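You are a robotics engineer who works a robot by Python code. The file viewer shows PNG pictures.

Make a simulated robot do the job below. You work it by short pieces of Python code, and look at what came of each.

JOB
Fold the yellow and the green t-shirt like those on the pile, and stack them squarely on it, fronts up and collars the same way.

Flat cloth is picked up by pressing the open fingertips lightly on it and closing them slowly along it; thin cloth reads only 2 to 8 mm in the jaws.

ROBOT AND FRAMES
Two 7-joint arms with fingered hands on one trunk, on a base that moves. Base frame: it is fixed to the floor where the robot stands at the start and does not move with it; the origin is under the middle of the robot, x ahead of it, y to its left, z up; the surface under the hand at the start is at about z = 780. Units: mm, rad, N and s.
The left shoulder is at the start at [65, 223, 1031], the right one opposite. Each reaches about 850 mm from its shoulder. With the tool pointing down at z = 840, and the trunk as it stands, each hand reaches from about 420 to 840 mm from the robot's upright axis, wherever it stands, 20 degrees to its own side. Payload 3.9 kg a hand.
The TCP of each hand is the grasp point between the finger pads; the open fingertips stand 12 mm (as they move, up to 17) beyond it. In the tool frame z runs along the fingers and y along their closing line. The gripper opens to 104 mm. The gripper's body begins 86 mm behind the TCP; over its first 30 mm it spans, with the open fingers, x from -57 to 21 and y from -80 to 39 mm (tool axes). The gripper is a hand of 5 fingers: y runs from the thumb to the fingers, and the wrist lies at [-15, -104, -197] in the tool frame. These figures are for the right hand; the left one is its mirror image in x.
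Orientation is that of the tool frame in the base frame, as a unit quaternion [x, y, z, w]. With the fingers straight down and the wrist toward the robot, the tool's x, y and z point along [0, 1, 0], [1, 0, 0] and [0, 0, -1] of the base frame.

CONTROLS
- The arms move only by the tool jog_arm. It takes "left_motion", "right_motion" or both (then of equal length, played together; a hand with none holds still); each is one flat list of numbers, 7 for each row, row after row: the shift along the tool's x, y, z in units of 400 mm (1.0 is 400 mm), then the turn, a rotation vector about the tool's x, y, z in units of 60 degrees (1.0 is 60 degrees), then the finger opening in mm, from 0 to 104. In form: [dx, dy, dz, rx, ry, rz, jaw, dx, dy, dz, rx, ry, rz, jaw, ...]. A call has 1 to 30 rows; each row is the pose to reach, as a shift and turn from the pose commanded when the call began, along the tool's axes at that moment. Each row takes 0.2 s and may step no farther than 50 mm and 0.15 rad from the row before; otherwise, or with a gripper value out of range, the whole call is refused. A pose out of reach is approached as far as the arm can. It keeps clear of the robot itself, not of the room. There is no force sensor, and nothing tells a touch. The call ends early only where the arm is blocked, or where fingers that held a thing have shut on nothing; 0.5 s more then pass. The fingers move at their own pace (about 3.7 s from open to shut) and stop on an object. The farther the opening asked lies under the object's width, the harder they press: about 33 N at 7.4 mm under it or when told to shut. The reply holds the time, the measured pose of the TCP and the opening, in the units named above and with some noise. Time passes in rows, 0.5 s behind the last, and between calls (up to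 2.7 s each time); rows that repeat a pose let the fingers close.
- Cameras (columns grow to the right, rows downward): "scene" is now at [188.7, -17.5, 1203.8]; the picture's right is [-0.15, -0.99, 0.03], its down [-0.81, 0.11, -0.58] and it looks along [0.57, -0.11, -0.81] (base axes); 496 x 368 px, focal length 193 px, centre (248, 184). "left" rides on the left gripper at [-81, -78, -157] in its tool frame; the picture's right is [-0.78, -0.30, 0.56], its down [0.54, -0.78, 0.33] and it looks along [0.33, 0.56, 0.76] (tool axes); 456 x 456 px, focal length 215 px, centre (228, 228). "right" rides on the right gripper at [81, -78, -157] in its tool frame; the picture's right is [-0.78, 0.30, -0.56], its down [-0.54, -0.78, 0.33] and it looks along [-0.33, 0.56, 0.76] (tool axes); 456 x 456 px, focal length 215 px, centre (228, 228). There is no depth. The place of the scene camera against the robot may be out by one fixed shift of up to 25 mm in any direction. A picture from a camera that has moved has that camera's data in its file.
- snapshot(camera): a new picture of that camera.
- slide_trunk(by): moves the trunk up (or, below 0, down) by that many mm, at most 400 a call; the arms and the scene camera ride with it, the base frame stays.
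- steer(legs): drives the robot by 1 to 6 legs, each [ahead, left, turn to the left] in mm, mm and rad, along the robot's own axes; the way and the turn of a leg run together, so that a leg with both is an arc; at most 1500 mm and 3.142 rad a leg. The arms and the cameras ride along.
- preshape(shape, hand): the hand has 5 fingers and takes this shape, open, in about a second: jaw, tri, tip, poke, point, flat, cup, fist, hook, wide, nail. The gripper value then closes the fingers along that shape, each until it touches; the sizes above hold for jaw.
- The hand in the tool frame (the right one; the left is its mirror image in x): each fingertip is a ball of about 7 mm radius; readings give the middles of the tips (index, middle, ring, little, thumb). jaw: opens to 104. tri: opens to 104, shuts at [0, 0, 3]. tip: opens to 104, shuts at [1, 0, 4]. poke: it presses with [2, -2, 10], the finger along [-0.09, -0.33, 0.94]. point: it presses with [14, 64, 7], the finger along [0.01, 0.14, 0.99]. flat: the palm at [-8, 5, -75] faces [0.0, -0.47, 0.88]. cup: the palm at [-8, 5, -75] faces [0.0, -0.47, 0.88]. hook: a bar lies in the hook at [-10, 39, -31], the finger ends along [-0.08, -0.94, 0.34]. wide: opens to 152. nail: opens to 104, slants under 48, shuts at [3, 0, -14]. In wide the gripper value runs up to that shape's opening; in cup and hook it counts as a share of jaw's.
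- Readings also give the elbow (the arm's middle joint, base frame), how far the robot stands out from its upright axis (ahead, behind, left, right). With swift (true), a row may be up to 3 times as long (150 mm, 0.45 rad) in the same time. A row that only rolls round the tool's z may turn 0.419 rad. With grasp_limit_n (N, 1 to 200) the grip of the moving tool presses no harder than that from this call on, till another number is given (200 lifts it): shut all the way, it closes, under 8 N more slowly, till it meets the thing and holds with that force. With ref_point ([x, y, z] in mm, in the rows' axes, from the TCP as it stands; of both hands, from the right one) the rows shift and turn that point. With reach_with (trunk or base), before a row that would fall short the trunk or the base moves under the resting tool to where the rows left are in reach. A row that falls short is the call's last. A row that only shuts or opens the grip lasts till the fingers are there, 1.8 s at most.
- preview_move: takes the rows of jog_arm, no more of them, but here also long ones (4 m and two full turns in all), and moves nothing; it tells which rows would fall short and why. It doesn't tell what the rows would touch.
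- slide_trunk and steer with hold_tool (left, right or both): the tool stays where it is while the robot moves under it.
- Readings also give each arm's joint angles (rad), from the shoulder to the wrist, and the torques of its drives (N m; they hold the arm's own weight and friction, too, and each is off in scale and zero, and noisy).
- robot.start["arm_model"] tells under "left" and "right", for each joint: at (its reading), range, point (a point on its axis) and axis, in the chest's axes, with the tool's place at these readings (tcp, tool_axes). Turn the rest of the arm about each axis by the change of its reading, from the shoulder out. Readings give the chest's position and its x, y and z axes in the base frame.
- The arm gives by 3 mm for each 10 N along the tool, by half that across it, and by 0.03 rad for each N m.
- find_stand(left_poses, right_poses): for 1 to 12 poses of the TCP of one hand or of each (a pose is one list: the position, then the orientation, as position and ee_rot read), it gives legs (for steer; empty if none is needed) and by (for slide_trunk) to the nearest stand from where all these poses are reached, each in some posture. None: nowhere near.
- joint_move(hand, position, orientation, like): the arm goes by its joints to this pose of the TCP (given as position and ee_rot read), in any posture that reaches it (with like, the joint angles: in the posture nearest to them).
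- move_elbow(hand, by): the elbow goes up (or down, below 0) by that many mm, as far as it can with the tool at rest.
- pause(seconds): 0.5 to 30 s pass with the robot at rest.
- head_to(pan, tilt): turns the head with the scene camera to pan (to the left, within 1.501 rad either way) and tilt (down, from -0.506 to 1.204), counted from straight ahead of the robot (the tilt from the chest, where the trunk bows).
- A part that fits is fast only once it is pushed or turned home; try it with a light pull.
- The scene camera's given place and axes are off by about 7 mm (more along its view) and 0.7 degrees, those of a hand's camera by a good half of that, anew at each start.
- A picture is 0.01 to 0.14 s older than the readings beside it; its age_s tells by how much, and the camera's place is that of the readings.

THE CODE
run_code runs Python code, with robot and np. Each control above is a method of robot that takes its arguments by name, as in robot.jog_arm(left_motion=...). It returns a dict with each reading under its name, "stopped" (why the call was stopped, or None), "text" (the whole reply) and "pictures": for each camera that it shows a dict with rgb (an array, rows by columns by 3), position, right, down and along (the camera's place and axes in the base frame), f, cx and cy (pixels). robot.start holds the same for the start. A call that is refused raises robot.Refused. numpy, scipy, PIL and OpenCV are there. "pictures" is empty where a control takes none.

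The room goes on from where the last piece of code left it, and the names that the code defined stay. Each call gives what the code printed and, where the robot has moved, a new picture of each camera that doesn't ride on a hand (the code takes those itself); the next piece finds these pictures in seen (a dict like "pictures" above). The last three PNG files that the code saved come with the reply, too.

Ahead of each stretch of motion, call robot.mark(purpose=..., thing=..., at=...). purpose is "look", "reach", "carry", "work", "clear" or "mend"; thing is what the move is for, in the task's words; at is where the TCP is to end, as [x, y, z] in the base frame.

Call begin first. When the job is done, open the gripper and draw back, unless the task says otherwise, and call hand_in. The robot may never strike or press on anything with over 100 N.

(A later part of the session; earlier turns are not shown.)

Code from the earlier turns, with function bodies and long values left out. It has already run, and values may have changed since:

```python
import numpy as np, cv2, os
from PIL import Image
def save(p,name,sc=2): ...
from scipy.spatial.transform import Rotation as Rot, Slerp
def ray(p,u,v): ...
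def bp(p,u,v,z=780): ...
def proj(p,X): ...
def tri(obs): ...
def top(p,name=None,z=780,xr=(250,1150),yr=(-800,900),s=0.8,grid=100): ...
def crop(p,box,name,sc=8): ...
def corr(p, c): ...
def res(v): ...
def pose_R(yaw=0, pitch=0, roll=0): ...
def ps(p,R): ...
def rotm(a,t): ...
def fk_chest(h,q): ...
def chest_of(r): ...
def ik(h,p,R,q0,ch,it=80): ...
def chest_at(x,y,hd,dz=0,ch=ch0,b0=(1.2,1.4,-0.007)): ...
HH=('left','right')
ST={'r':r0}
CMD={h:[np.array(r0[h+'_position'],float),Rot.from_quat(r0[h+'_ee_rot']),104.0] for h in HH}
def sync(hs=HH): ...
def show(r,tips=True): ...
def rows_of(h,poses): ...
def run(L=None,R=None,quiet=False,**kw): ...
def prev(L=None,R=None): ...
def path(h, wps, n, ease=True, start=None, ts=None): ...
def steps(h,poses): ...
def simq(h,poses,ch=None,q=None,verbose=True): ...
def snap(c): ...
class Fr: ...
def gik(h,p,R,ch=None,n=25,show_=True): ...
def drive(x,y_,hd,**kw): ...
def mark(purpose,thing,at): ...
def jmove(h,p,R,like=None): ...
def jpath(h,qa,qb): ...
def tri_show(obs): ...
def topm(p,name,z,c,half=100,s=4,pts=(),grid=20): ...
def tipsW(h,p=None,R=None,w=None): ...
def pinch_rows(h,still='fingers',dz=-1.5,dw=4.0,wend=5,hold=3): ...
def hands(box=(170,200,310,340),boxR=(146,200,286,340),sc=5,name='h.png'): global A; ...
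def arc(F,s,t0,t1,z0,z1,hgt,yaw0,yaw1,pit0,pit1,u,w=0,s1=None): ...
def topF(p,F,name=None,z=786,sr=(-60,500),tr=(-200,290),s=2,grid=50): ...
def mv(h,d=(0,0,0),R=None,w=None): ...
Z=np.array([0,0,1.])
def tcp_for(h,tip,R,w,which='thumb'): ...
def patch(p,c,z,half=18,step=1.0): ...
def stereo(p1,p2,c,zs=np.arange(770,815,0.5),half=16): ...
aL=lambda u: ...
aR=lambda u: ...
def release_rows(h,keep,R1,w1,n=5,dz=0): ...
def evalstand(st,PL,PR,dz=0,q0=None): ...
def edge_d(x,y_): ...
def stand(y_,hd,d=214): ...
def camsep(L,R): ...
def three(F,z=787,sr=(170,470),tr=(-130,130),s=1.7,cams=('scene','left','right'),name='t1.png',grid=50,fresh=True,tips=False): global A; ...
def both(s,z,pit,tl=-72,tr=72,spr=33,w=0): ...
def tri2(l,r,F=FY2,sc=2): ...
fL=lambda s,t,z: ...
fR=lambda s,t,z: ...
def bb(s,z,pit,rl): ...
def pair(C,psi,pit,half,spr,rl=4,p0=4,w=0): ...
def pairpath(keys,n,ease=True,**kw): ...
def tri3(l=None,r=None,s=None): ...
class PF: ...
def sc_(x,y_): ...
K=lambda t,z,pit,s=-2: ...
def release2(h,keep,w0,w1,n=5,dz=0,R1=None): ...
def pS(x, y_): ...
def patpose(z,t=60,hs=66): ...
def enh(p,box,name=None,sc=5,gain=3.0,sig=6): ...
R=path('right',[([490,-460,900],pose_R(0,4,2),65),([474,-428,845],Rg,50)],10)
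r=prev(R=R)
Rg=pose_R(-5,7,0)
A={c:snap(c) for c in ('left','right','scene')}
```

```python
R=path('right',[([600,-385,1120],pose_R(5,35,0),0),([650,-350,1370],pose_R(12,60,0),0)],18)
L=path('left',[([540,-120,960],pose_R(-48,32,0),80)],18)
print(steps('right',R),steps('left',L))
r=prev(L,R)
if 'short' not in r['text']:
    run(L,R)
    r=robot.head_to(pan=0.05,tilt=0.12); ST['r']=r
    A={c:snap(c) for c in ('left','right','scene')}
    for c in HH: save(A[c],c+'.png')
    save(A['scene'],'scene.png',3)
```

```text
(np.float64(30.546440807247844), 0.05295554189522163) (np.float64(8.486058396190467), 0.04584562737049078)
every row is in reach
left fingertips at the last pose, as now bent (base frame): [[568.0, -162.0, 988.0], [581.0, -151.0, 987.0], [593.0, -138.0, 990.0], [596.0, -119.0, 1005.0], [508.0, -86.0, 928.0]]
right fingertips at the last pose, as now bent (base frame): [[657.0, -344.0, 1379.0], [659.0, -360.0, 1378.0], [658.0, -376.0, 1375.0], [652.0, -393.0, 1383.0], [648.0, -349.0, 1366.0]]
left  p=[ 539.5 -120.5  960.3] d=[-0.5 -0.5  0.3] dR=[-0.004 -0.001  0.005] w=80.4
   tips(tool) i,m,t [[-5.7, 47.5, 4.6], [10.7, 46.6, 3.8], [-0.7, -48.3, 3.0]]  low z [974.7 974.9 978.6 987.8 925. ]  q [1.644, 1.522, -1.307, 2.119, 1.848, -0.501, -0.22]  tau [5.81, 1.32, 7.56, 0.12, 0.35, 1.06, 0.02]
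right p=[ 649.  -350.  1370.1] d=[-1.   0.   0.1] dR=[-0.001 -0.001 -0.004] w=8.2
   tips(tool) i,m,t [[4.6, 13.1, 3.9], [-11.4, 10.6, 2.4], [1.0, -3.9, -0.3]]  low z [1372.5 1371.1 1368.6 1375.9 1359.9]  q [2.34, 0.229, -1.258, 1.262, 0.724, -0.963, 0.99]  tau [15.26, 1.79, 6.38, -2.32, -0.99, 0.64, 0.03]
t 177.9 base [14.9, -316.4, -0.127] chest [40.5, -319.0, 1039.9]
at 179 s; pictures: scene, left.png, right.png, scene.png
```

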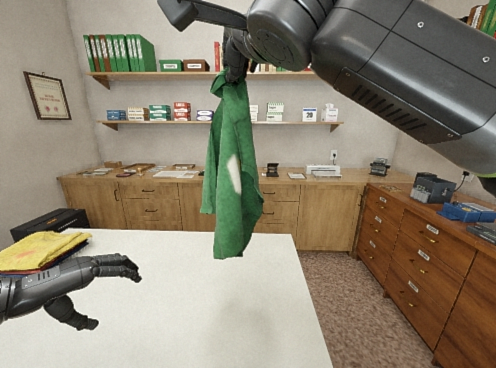

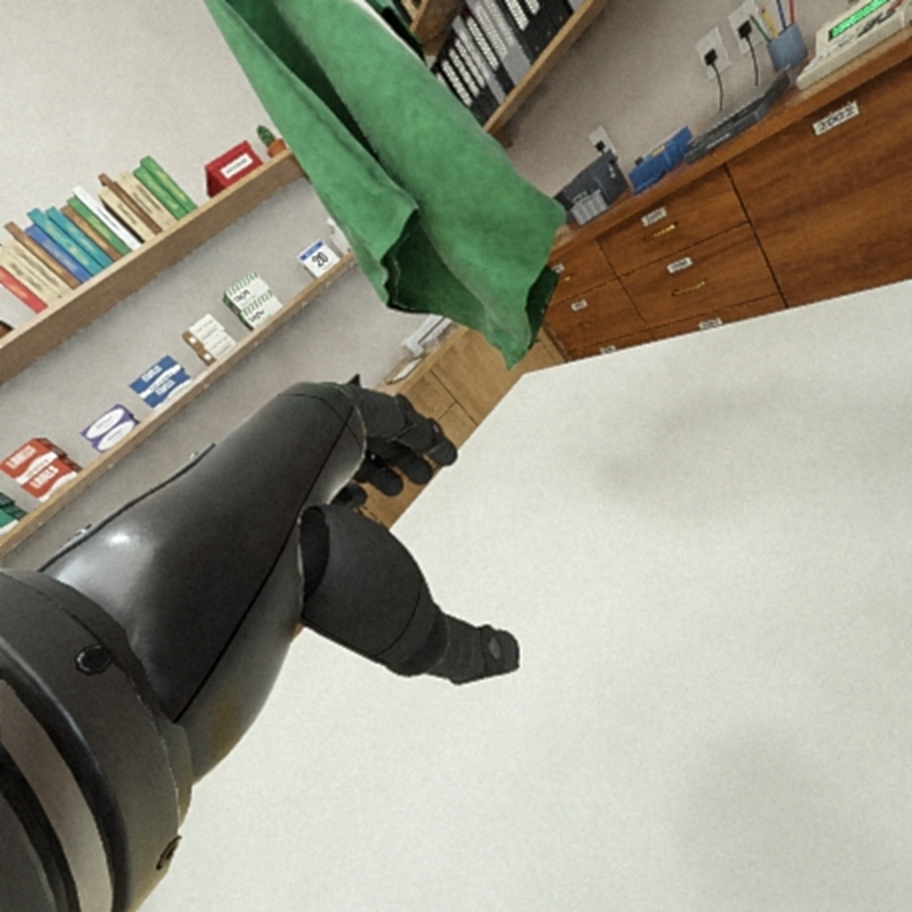

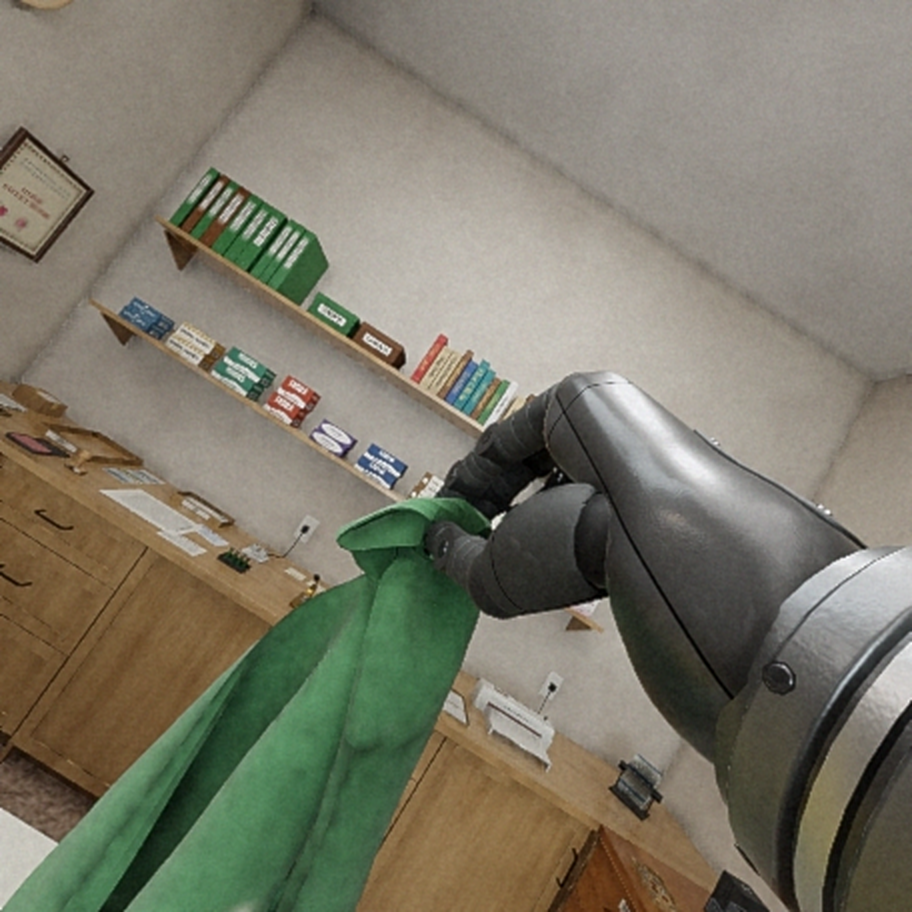

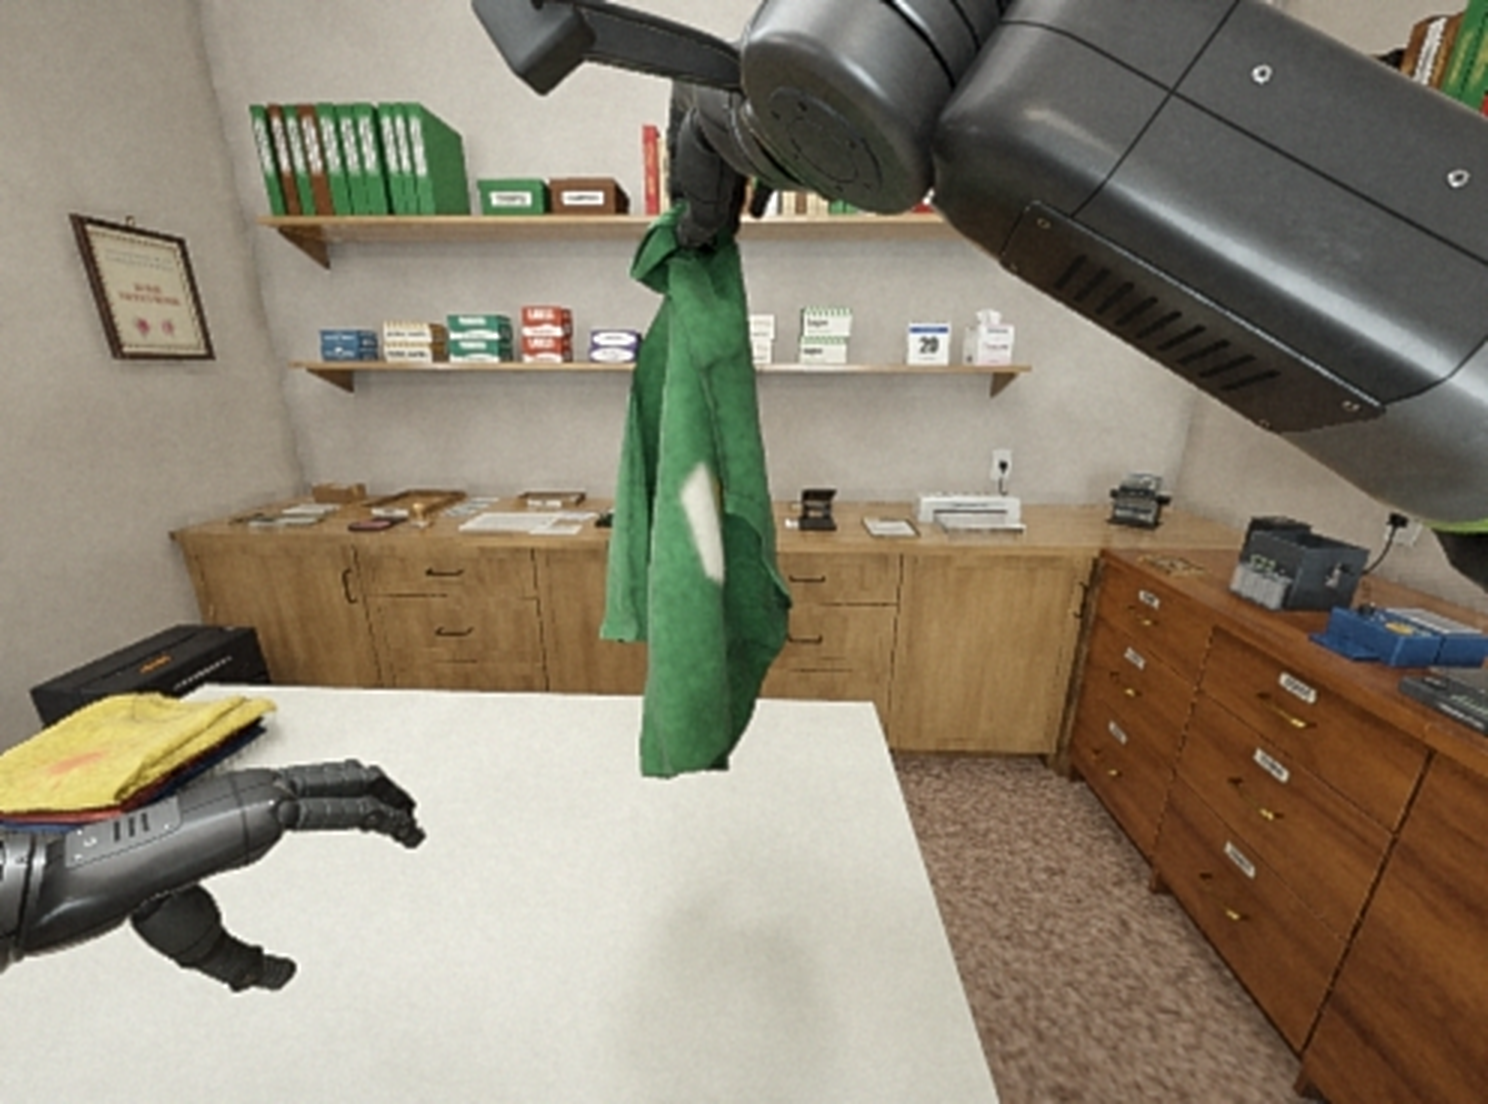

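```python
crop(A['left'],(120,20,300,200),'c1.png',6); crop(A['scene'],(180,130,290,270),'c2.png',8)
X=tri3((415,207),None,(603,638)); tri3((390,305),None,(641,641)); tri3((515,366),None,(642,775)); tri3((567,213),None,(670,778)); tri3((567,213),None,(728,765));tri3((557,275),None,(728,770)); tri3((515,366),None,(670,778))
```

```text
[ 622.  -283.  1090.7] [array([-6.4, -2.3]), array([1.9, 3.5])]
[ 726.2 -294.1 1046. ] [array([1.2, 0.3]), array([-0.4, -0.7])]
[ 651.9 -298.7  948.9] [array([-2.6, -0.6]), array([0.5, 1.7])]
[ 558.7 -328.2 1021.4] [array([-2.5, -0.5]), array([0.5, 1.6])]
[ 582.7 -367.4 1014.4] [array([0., 0.]), array([-0., -0.])]
[ 621.  -369.7  978.7] [array([-0.4, -0. ]), array([0.1, 0.2])]
[ 670.6 -319.6  936.1] [array([0.7, 0.2]), array([-0.2, -0.5])]
at 179 s; pictures: c1.png, c2.png
```

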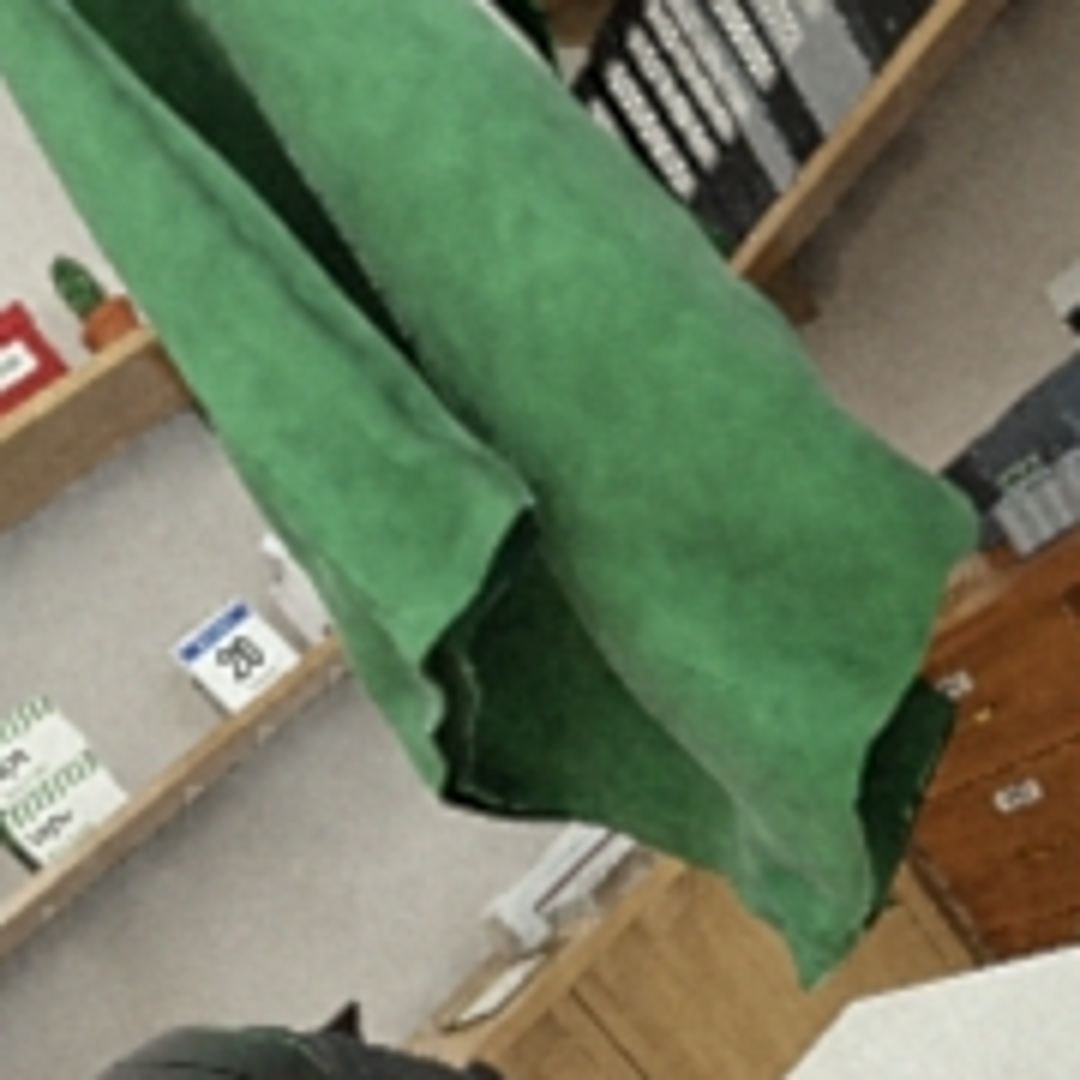

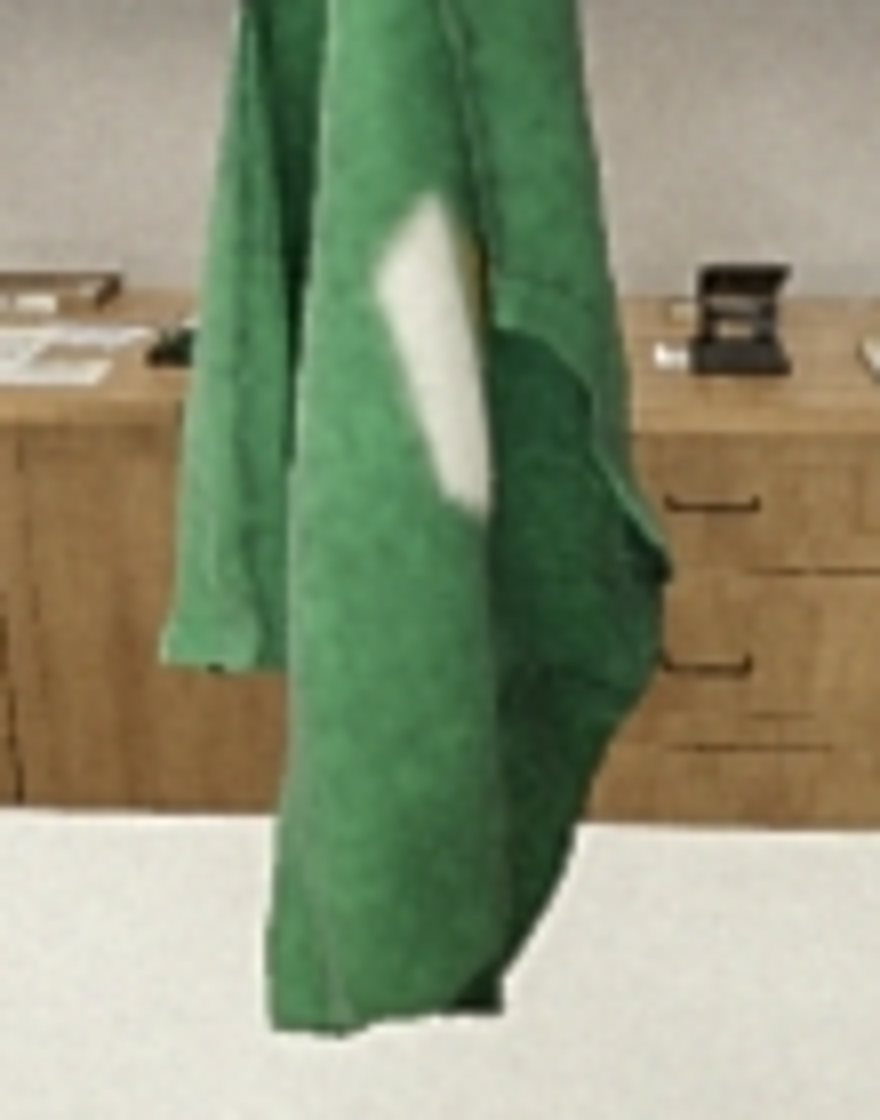

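```python
def LS(l,s): return tri3(((120+l[0]/6)*2,(20+l[1]/6)*2),None,((180+s[0]/8)*3,(130+s[1]/8)*3))
LS((530,500),(262,662)); LS((530,500),(240,668)); LS((530,500),(215,668)); LS((425,665),(162,660));LS((445,795),(215,668)); LS((810,990),(340,1035)); LS((975,530),(345,1030)); LS((975,530),(420,1020)); LS((955,705),(500,1012))
def hs_R(az,el=0,roll=0):
    # left handshake: tool z at azimuth az, pointing down by el; thumb to the right
    z=np.array([np.cos(np.radians(az))*np.cos(np.radians(el)),np.sin(np.radians(az))*np.cos(np.radians(el)),-np.sin(np.radians(el))])
    yv=np.array([-np.sin(np.radians(az)),np.cos(np.radians(az)),0]); x=np.cross(yv,z)
    return Rot.from_matrix(np.stack([x,yv,z],1))*Rot.from_euler('z',roll,degrees=True)
ch=chest_of(ST['r'])
for az in (10,-10,-30,-50):
  for el in (0,25):
    q,e,er,m,elb=ik('left',[610,-300,1100],hs_R(az,el),ST['r']['left_joint angles'],ch); print(az,el,round(e),round(m,2),np.round(q,2),np.round(elb),round((CMD['left'][1].inv()*hs_R(az,el)).magnitude(),2))
for yw in (0,-15,-30):
  for p in ([650,-350,1370],[630,-400,1340],[640,-420,1300]):
    q,e,er,m,elb=ik('right',p,pose_R(yw,60),ST['r']['right_joint angles'],ch); print(yw,p,round(e),round(m,2))
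```

```text
[ 638.2 -303.9 1087.6] [array([-1.8, -0.5]), array([0.5, 1. ])]
[ 633.2 -298.7 1087.6] [array([-2.4, -0.7]), array([0.7, 1.3])]
[ 628.7 -293.1 1088.3] [array([-3.7, -1.2]), array([1.1, 2. ])]
[ 666.1 -270.7 1076.3] [array([-1.3, -0.4]), array([0.4, 0.7])]
[ 711.1 -279.8 1050.5] [array([-1.3, -0.3]), array([0.4, 0.7])]
[ 674.5 -316.6  934.6] [array([1.4, 0.3]), array([-0.4, -1. ])]
[ 561.1 -327.7 1020.6] [array([-2.7, -0.5]), array([0.5, 1.8])]
[ 571.8 -345.9 1016.7] [array([-0.9, -0.1]), array([0.2, 0.6])]
[ 620.4 -369.5  978.7] [array([-0.8, -0.1]), array([0.2, 0.6])]
10 0 0 0.06 [ 1.12 -0.34 -0.62  1.58 -1.4  -1.82  2.22] [ 341. -253.  862.] 2.37
10 25 25 0.0 [ 1.31 -0.4  -0.44  1.46 -1.28 -2.01  1.88] [ 363. -271.  919.] 2.39
-10 0 0 0.18 [ 1.02 -0.22 -0.61  1.9  -1.08 -1.65  2.08] [ 337. -216.  830.] 2.16
-10 25 0 0.03 [ 1.22 -0.37 -0.44  1.78 -1.01 -1.95  1.68] [ 356. -261.  893.] 2.12
-30 0 0 0.32 [ 0.97 -0.08 -0.5   2.12 -0.64 -1.52  1.97] [ 339. -169.  812.] 1.96
-30 25 16 0.0 [ 1.53  0.27 -0.84  1.99  0.1  -2.01  2.24] [426. -69. 973.] 1.86
-50 0 0 0.32 [ 0.95  0.1  -0.35  2.2  -0.09 -1.37  1.89] [ 345. -106.  809.] 1.79
-50 25 0 0.33 [ 1.57  0.55 -0.85  2.07  0.51 -1.68  2.25] [407.  19. 991.] 1.63
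0 [650, -350, 1370] 0 0.47
0 [630, -400, 1340] 0 0.65
0 [640, -420, 1300] 0 0.72
-15 [650, -350, 1370] 0 0.33
-15 [630, -400, 1340] 0 0.48
-15 [640, -420, 1300] 0 0.48
-30 [650, -350, 1370] 0 0.13
-30 [630, -400, 1340] 0 0.31
-30 [640, -420, 1300] 0 0.29
at 179 s; pictures: none, as the robot has not moved
```

```python
hd_=np.array([np.cos(np.radians(-38)),np.sin(np.radians(-38)),0])
Rg=pose_R(-38,122,0)
ftip=np.array([653,-288,1108.])-7*hd_
gp=tcp_for('left',ftip,Rg,44,'fingers'); print(np.round(gp[0]))
pre=(gp[0]-70*hd_-10*Z,Rg,44)
L=path('left',[pre],16); print(steps('left',L)); simq('left',L+[gp])
r=prev(L+path('left',[gp],4,start=pre))
if 'short' not in r['text']:
    mark('reach','green t-shirt, hanging hem corner',gp[0])
    r=run(L); print(r['left_elbow'])
    A0=dict(A); A={c:snap(c) for c in ('left','right','scene')}
    save(A['left'],'left.png'); crop(A['scene'],(130,130,290,290),'c2.png',6)
```

```text
[ 655. -293. 1081.]
(np.float64(14.125220300778087), 0.12292656614890782)
left err 0.1 margin 0.33 [ 0.97  0.37 -0.71  1.41  0.77  0.94 -0.07] elbow [346. -27. 823.]
every row is in reach
left fingertips at the last pose, as now bent (base frame): [[634.0, -285.0, 1124.0], [644.0, -272.0, 1124.0], [652.0, -256.0, 1122.0], [653.0, -239.0, 1113.0], [677.0, -311.0, 1043.0]]
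t: 183.7
left_position: [575.7, -213.5, 1057.6]
left_ee_rot: [0.577, 0.257, 0.342, 0.696]
left_grip_width: 38.1
left_shape: jaw
left_fingertips: [[-6.2, 22.9, 2.3], [10.5, 26.9, 2.9], [26.3, 30.7, 0.3], [42.2, 33.3, -12.1], [-0.7, -19.2, 0.6]]
left_joint angles: [0.476, 0.106, 0.113, 2.023, 2.117, -0.482, -1.581]
left_joint torques: [7.65, 1.43, 0.28, 3.62, 0.56, -0.01, -0.1]
left_elbow: [218.0, -80.0, 727.0]
right_position: [648.0, -348.6, 1371.7]
right_ee_rot: [0.545, 0.673, 0.389, 0.315]
right_grip_width: 8.2
right_shape: jaw
right_fingertips: [[4.6, 13.1, 3.9], [-11.4, 10.6, 2.4], [-26.1, 
STOPPED: stopped in row 14 (left hand): the arm was blocked; the commanded pose is now the measured one
left  p=[ 575.7 -213.5 1057.6] d=[-24.5  36.4 -13.7] dR=[ 0.25   0.254 -0.017] w=38.1
   tips(tool) i,m,t [[-6.2, 22.9, 2.3], [10.5, 26.9, 2.9], [-0.7, -19.2, 0.6]]  low z [1073.2 1077.9 1081.7 1082.3 1031.9]  q [0.476, 0.106, 0.113, 2.023, 2.117, -0.482, -1.581]  tau [7.65, 1.43, 0.28, 3.62, 0.56, -0.01, -0.1]
right p=[ 648.  -348.6 1371.7] d=[-2.   1.4  1.7] dR=[ 0.    -0.001 -0.   ] w=8.2
   tips(tool) i,m,t [[4.6, 13.1, 3.9], [-11.4, 10.6, 2.4], [1.0, -3.9, -0.3]]  low z [1374.1 1372.7 1370.1 1377.4 1361.5]  q [2.34, 0.227, -1.258, 1.26, 0.726, -0.963, 0.988]  tau [14.73, 1.78, 6.08, -2.33, -0.96, 0.66, 0.07]
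t 183.7 base [14.9, -316.1, -0.123] chest [40.0, -319.8, 1040.5]
[218.0, -80.0, 727.0]
at 184 s; pictures: scene, left.png, c2.png
```

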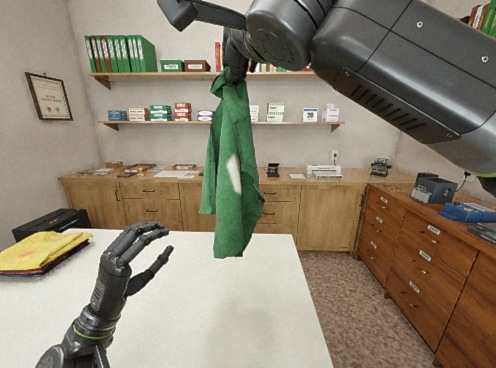

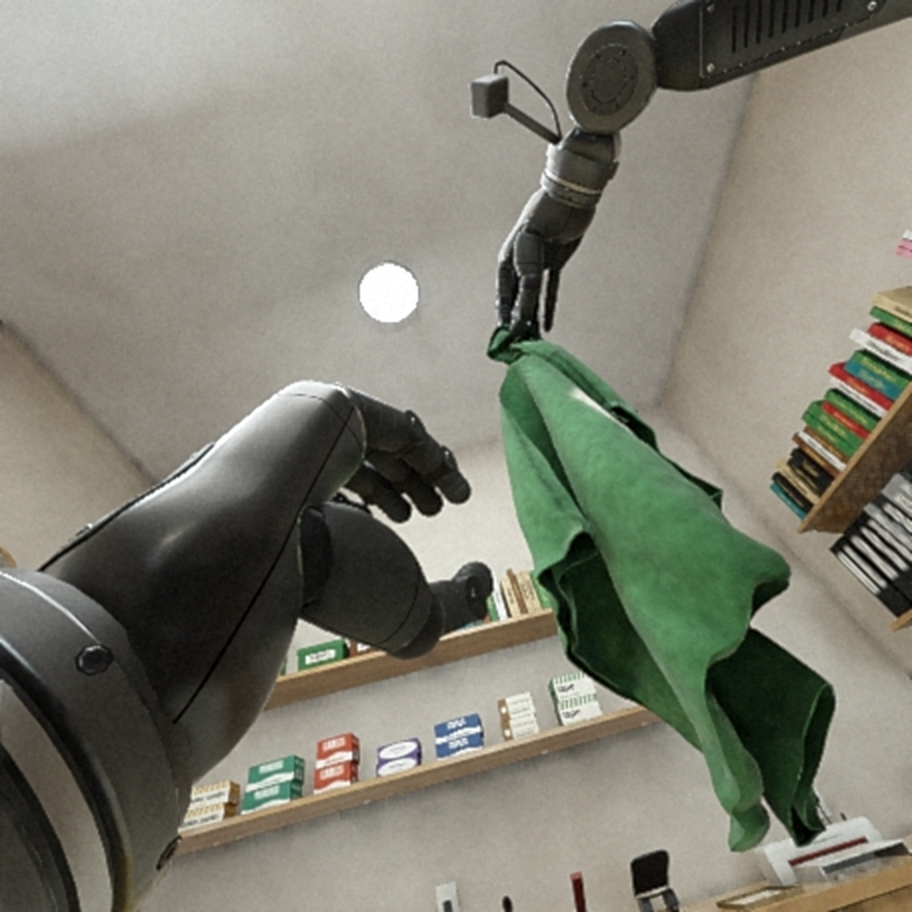

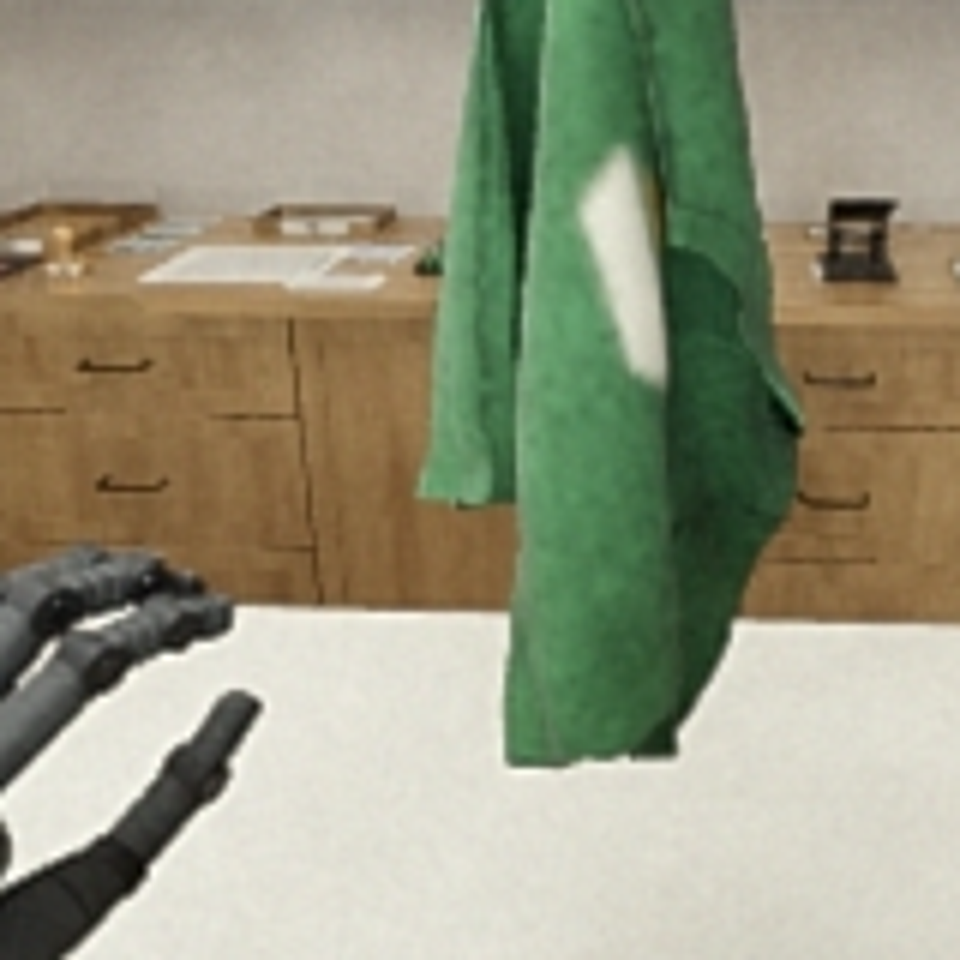

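```python
sync(['left']); CMD['left'][2]=44
mark('mend','left elbow clear of the table edge',CMD['left'][0])
r=robot.move_elbow(hand='left',by=230); ST['r']=r; show(r); print(r['left_elbow'],r['text'][:200])
A1=dict(A); A={c:snap(c) for c in ('left','right','scene')}
crop(A['left'],(230,230,350,350),'c1.png',8)
```

```text
left  p=[ 575.3 -213.1 1057.7] d=[-0.4  0.4  0.1] dR=[-0.     0.003  0.003] w=46.0
   tips(tool) i,m,t [[-5.9, 29.5, 4.1], [11.1, 30.3, 3.9], [0.0, -31.3, 2.4]]  low z [1080.2 1081.5 1081.7 1082.3 1020.5]  q [0.468, 0.346, -0.056, 2.025, 2.731, -0.305, -2.089]  tau [8.02, 3.51, 1.7, 3.66, 0.3, -0.39, -0.02]
right p=[ 648.9 -348.1 1371. ] d=[-1.1  1.9  1. ] dR=[ 0.001 -0.     0.002] w=8.2
   tips(tool) i,m,t [[4.6, 13.1, 3.9], [-11.4, 10.6, 2.4], [1.0, -3.9, -0.3]]  low z [1373.4 1372.  1369.4 1376.7 1360.8]  q [2.337, 0.227, -1.258, 1.26, 0.724, -0.962, 0.988]  tau [14.94, 1.64, 5.85, -2.22, -1.04, 0.65, 0.02]
t 185.2 base [14.6, -316.1, -0.123] chest [39.8, -319.3, 1041.0]
[220.0, -7.0, 743.0] t: 185.2
left_position: [575.3, -213.1, 1057.7]
left_ee_rot: [0.577, 0.259, 0.342, 0.695]
left_grip_width: 46.0
left_shape: jaw
left_fingertips: [[-5.9, 29.5, 4.1], [11.1, 30.3, 3.9], [26.3, 30.7, 0.3
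at 186 s; pictures: scene, c1.png
```

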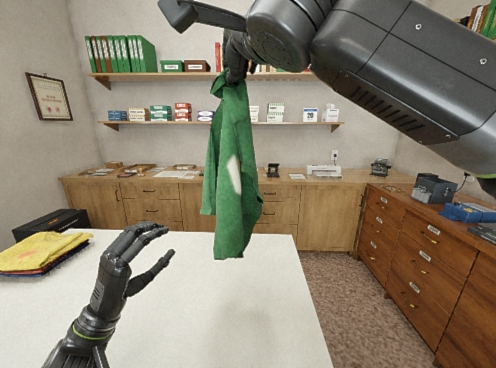

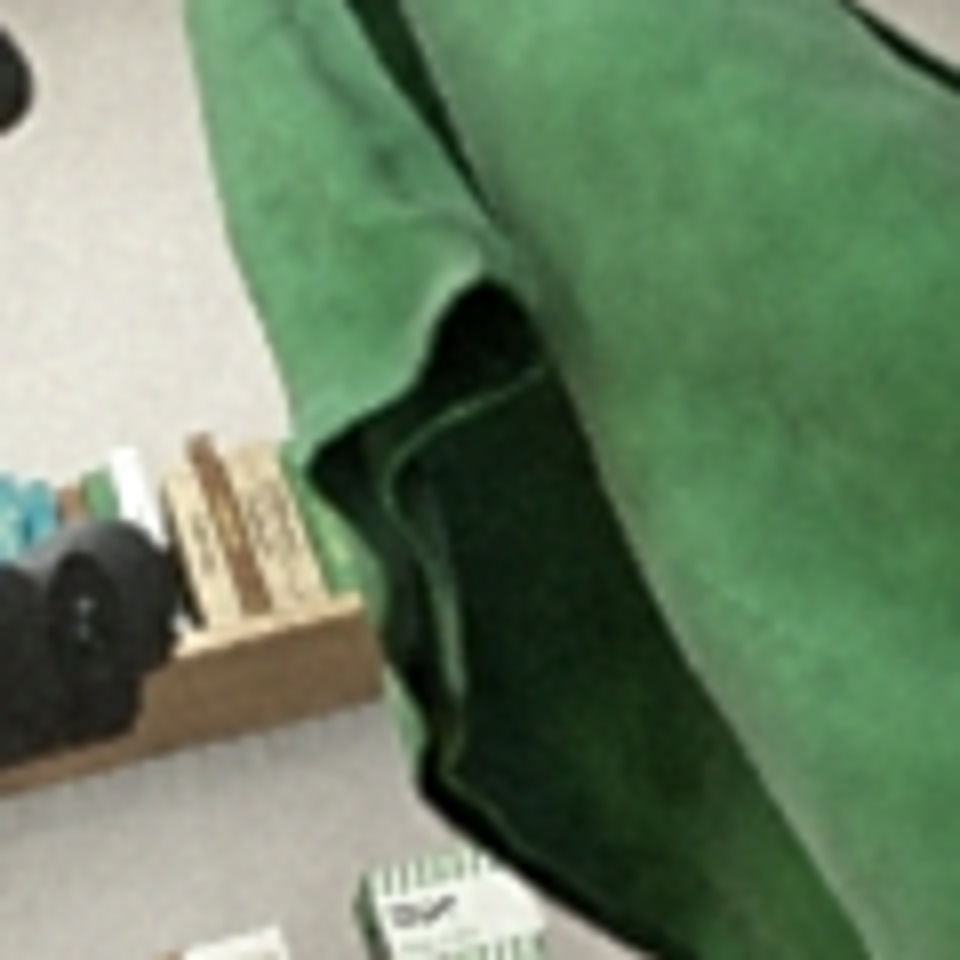

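```python
mark('mend','left arm clear of the table edge',CMD['left'][0]+180*Z)
r=robot.slide_trunk(by=180); ST['r']=r; sync(); show(r); print(r['left_elbow'],r['chest axes'],r['trunk travel left (down, up)'])
A={c:snap(c) for c in ('left','right','scene')}
crop(A['left'],(230,230,350,350),'c1.png',8); crop(A['scene'],(170,150,290,290),'c2.png',7)
```

```text
left  p=[ 576.3 -213.2 1236.6] d=[0. 0. 0.] dR=[0. 0. 0.] w=46.1
   tips(tool) i,m,t [[-5.9, 29.5, 4.1], [11.1, 30.3, 3.9], [0.0, -31.3, 2.4]]  low z [1259.1 1260.4 1260.6 1261.2 1199.4]  q [0.447, -0.129, 0.293, 1.813, 1.913, -0.757, -1.557]  tau [9.86, 0.16, -2.11, 4.58, 0.64, 0.11, -0.01]
right p=[ 650.1 -348.6 1549.6] d=[0. 0. 0.] dR=[0. 0. 0.] w=8.2
   tips(tool) i,m,t [[4.6, 13.1, 3.9], [-11.4, 10.6, 2.4], [1.0, -3.9, -0.3]]  low z [1552.  1550.6 1548.1 1555.4 1539.4]  q [1.843, -0.012, -0.682, 1.079, 0.384, -1.007, 0.55]  tau [17.97, 0.78, 4.79, 1.7, -0.55, 0.92, 0.06]
t 188.4 base [14.7, -316.1, -0.123] chest [-10.9, -313.5, 1225.4]
[203.0, -152.0, 939.0] [[0.9927, -0.1202, -0.013], [0.1202, 0.9927, -0.0006], [0.013, -0.001, 0.9999]] [-340.0, 51.0]
at 189 s; pictures: scene, c1.png, c2.png
```

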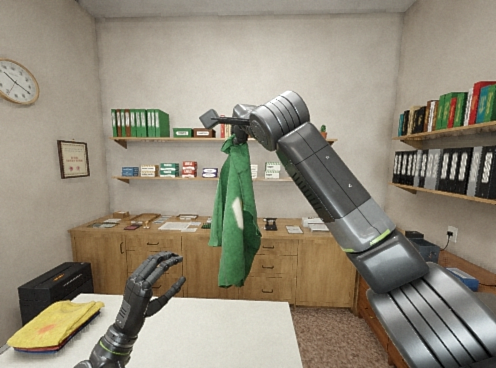

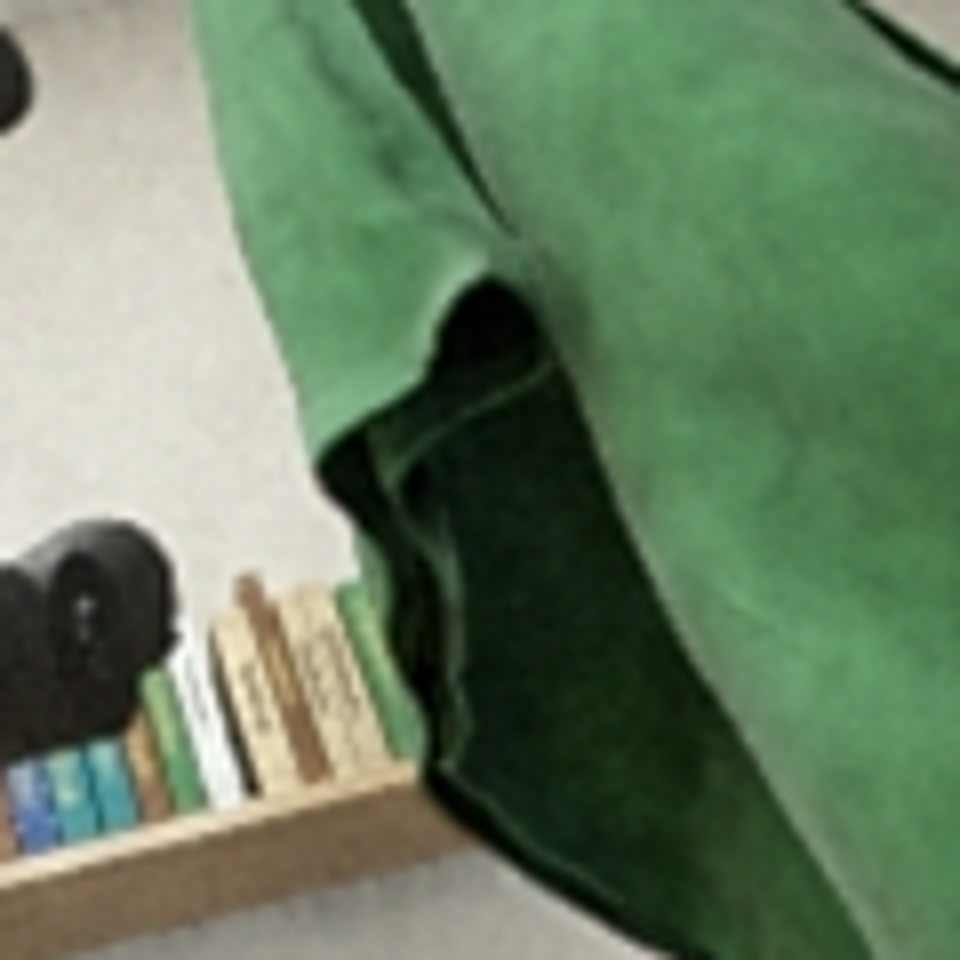

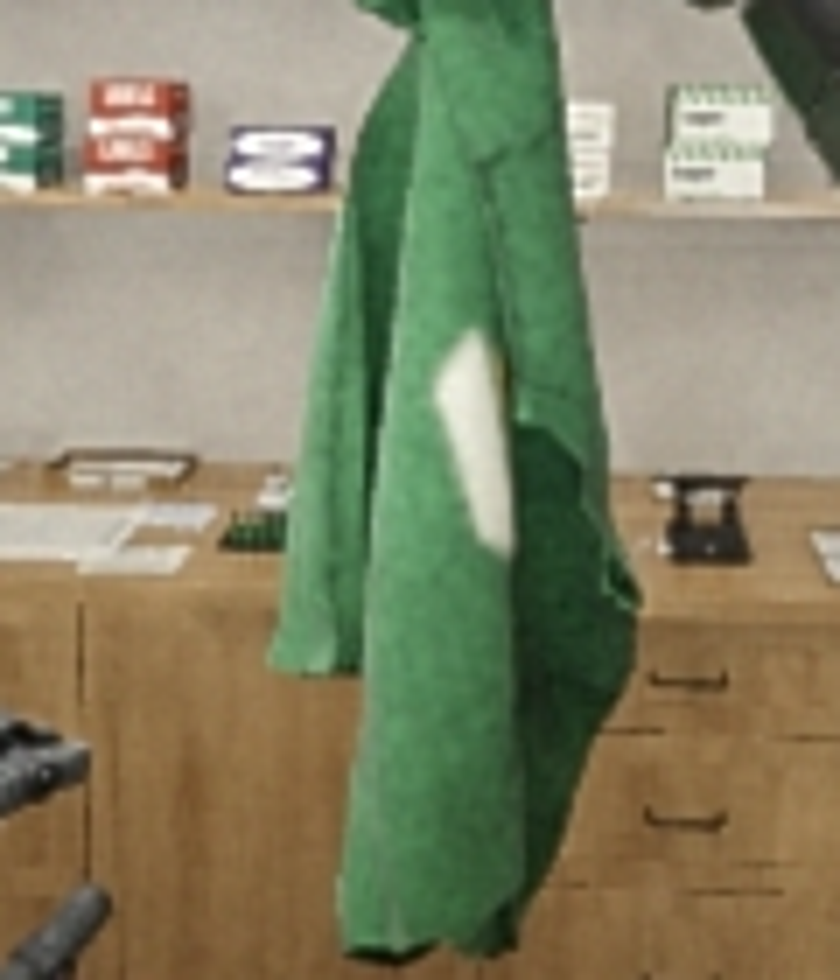

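```python
Lold=dict(A0['left']); Lold['position']=np.array(Lold['position'])+(np.array(ST['r']['right_position'])-[649,-350,1370.1])
def T2(o,n,s=None):
    obs=[(Lold,120+o[0]/6,20+o[1]/6),(A['left'],230+n[0]/8,230+n[1]/8)]
    X,e=tri(obs); print(np.round(X,1),e,'scene px',np.round((proj(A['scene'],X)[0]-[170,150])*7)); return X
Xc=T2((530,500),(490,278)); Xk=T2((425,665),(316,468)); T2((445,795),(425,780))
```

```text
[ 628.9 -295.3 1263.9] [array([ 0.1, -0.2]), array([-0.1,  0.2])] scene px [325. 695.]
[ 662.1 -268.9 1254.8] [array([ 0.3, -1.2]), array([-0.8,  1.2])] scene px [266. 679.]
[ 727.8 -290.9 1228.6] [array([ 0.1, -0.4]), array([-0.3,  0.5])] scene px [334. 667.]
at 189 s; pictures: none, as the robot has not moved
```

```python
hd_=np.array([np.cos(np.radians(-45)),np.sin(np.radians(-45)),0])
Rg=pose_R(-45,124,0)
ftip=np.array([643,-285,1287.])-4*hd_
gp=tcp_for('left',ftip,Rg,46,'fingers'); print(np.round(gp[0]),np.round(tipsW('left',*gp)))
L=path('left',[(gp[0]-35*hd_-6*Z,Rg,46),gp],10); print(steps('left',L)); simq('left',L)
r=prev(L)
if 'short' not in r['text']:
    mark('reach','green t-shirt, hanging hem corner',gp[0])
    r=run(L); print(r['left_elbow'])
    A={c:snap(c) for c in ('left','right','scene')}
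    crop(A['left'],(180,200,330,350),'c1.png',6); crop(A['scene'],(170,190,270,290),'c2.png',8)
```

```text
[ 648. -293. 1260.] [[ 634. -288. 1287.]
 [ 646. -276. 1287.]
 [ 662. -307. 1236.]]
(np.float64(14.33381566009861), 0.07984685115132198)
left err 0.0 margin 0.05 [ 0.85 -0.35  0.5   1.04  2.27 -1.21 -2.19] elbow [ 283. -227. 1031.]
every row is in reach
left fingertips at the last pose, as now bent (base frame): [[634.0, -288.0, 1288.0], [646.0, -276.0, 1288.0], [655.0, -262.0, 1287.0], [658.0, -244.0, 1282.0], [662.0, -307.0, 1237.0]]
left  p=[ 648.3 -293.2 1260.2] d=[0.4 0.3 0.3] dR=[ 0.    -0.    -0.002] w=45.7
   tips(tool) i,m,t [[-5.9, 29.5, 4.1], [11.1, 30.3, 3.9], [0.0, -31.3, 2.4]]  low z [1279.9 1280.5 1278.8 1274.1 1228.6]  q [0.784, -0.113, 0.035, 1.059, 2.806, -1.054, -2.414]  tau [13.11, -0.03, -1.07, 4.79, 0.3, -0.25, -0.03]
right p=[ 649.3 -349.  1551. ] d=[-0.8 -0.4  1.4] dR=[0. 0. 0.] w=8.2
   tips(tool) i,m,t [[4.6, 13.1, 3.9], [-11.4, 10.6, 2.4], [1.0, -3.9, -0.3]]  low z [1553.4 1552.  1549.5 1556.8 1540.8]  q [1.845, -0.012, -0.682, 1.082, 0.384, -1.009, 0.552]  tau [17.39, 1.07, 4.51, 2.06, -0.68, 1.02, 0.06]
t 192.1 base [14.7, -316.1, -0.123] chest [-10.6, -313.9, 1225.6]
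[288.0, -162.0, 1006.0]
at 192 s; pictures: scene, c1.png, c2.png
```

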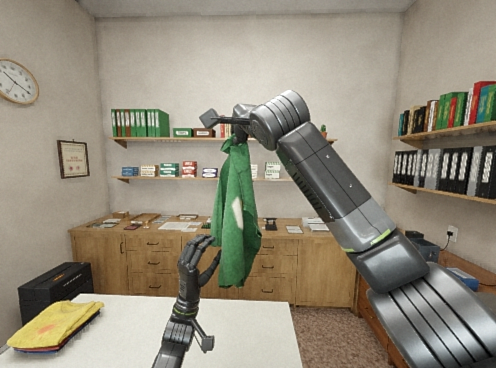

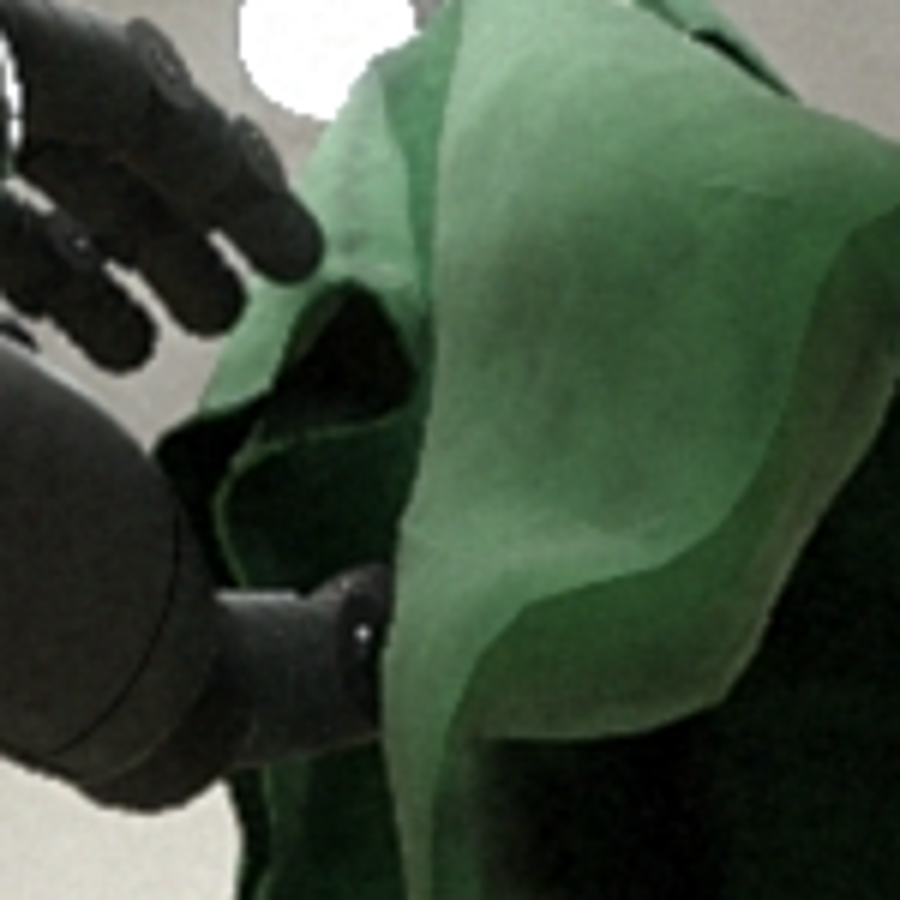

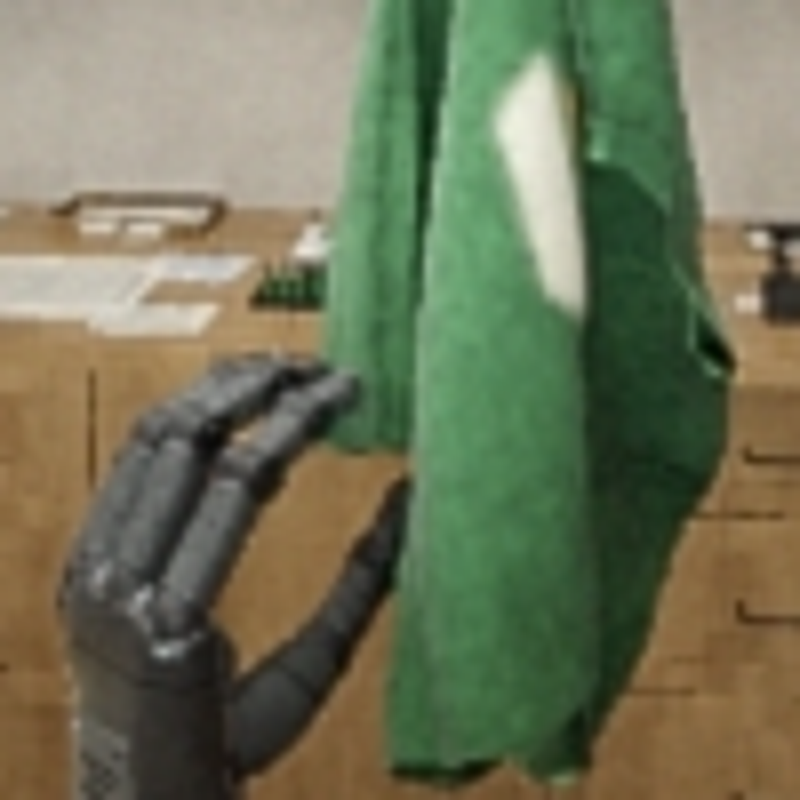

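```python
def pinch3(h,still='fingers',dw=4.6,wend=5,hold=3):
    p,R,w=CMD[h]; yv=R.apply([0,1,0]); sg={'fingers':1,'thumb':-1,'none':0}[still]; n=int(np.ceil(w/dw)); out=[]
    for i in range(1,n+1):
        wi=w*(1-i/n); out.append((p+sg*yv*(w-max(wi,wend))/2,R,wi))
    return out+[out[-1]]*hold
L=pinch3('left'); r=prev(L)
if 'short' not in r['text']:
    run(L,grasp_limit_n=12)
    A={c:snap(c) for c in ('left','right','scene')}
    crop(A['left'],(180,200,330,350),'c1.png',6); crop(A['scene'],(170,190,270,290),'c2.png',8)
```

```text
every row is in reach
left fingertips at the last pose, as now bent (base frame): [[626.0, -280.0, 1305.0], [638.0, -268.0, 1305.0], [647.0, -254.0, 1304.0], [649.0, -236.0, 1299.0], [654.0, -299.0, 1254.0]]
left  p=[ 640.1 -285.4 1277.3] d=[ 0.3 -0.   0.4] dR=[ 0.    -0.    -0.002] w=3.3
   tips(tool) i,m,t [[-5.7, 7.1, 3.9], [10.7, 7.7, 3.0], [0.1, -6.5, 2.5]]  low z [1278.4 1278.4 1273.6 1267.6 1266.3]  q [0.764, -0.089, 0.007, 1.154, 2.831, -0.979, -2.398]  tau [12.5, -0.46, -0.44, 4.06, 0.4, -0.17, -0.02]
right p=[ 649.2 -348.9 1551. ] d=[-0.9 -0.3  1.4] dR=[0. 0. 0.] w=8.2
   tips(tool) i,m,t [[4.6, 13.1, 3.9], [-11.4, 10.6, 2.4], [1.0, -3.9, -0.3]]  low z [1553.4 1552.  1549.5 1556.8 1540.8]  q [1.847, -0.012, -0.682, 1.08, 0.384, -1.009, 0.552]  tau [17.7, 1.05, 4.65, 2.04, -0.68, 1.04, 0.06]
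t 195.5 base [14.7, -316.1, -0.123] chest [-10.7, -313.8, 1225.4]
at 195 s; pictures: scene, c1.png, c2.png
```

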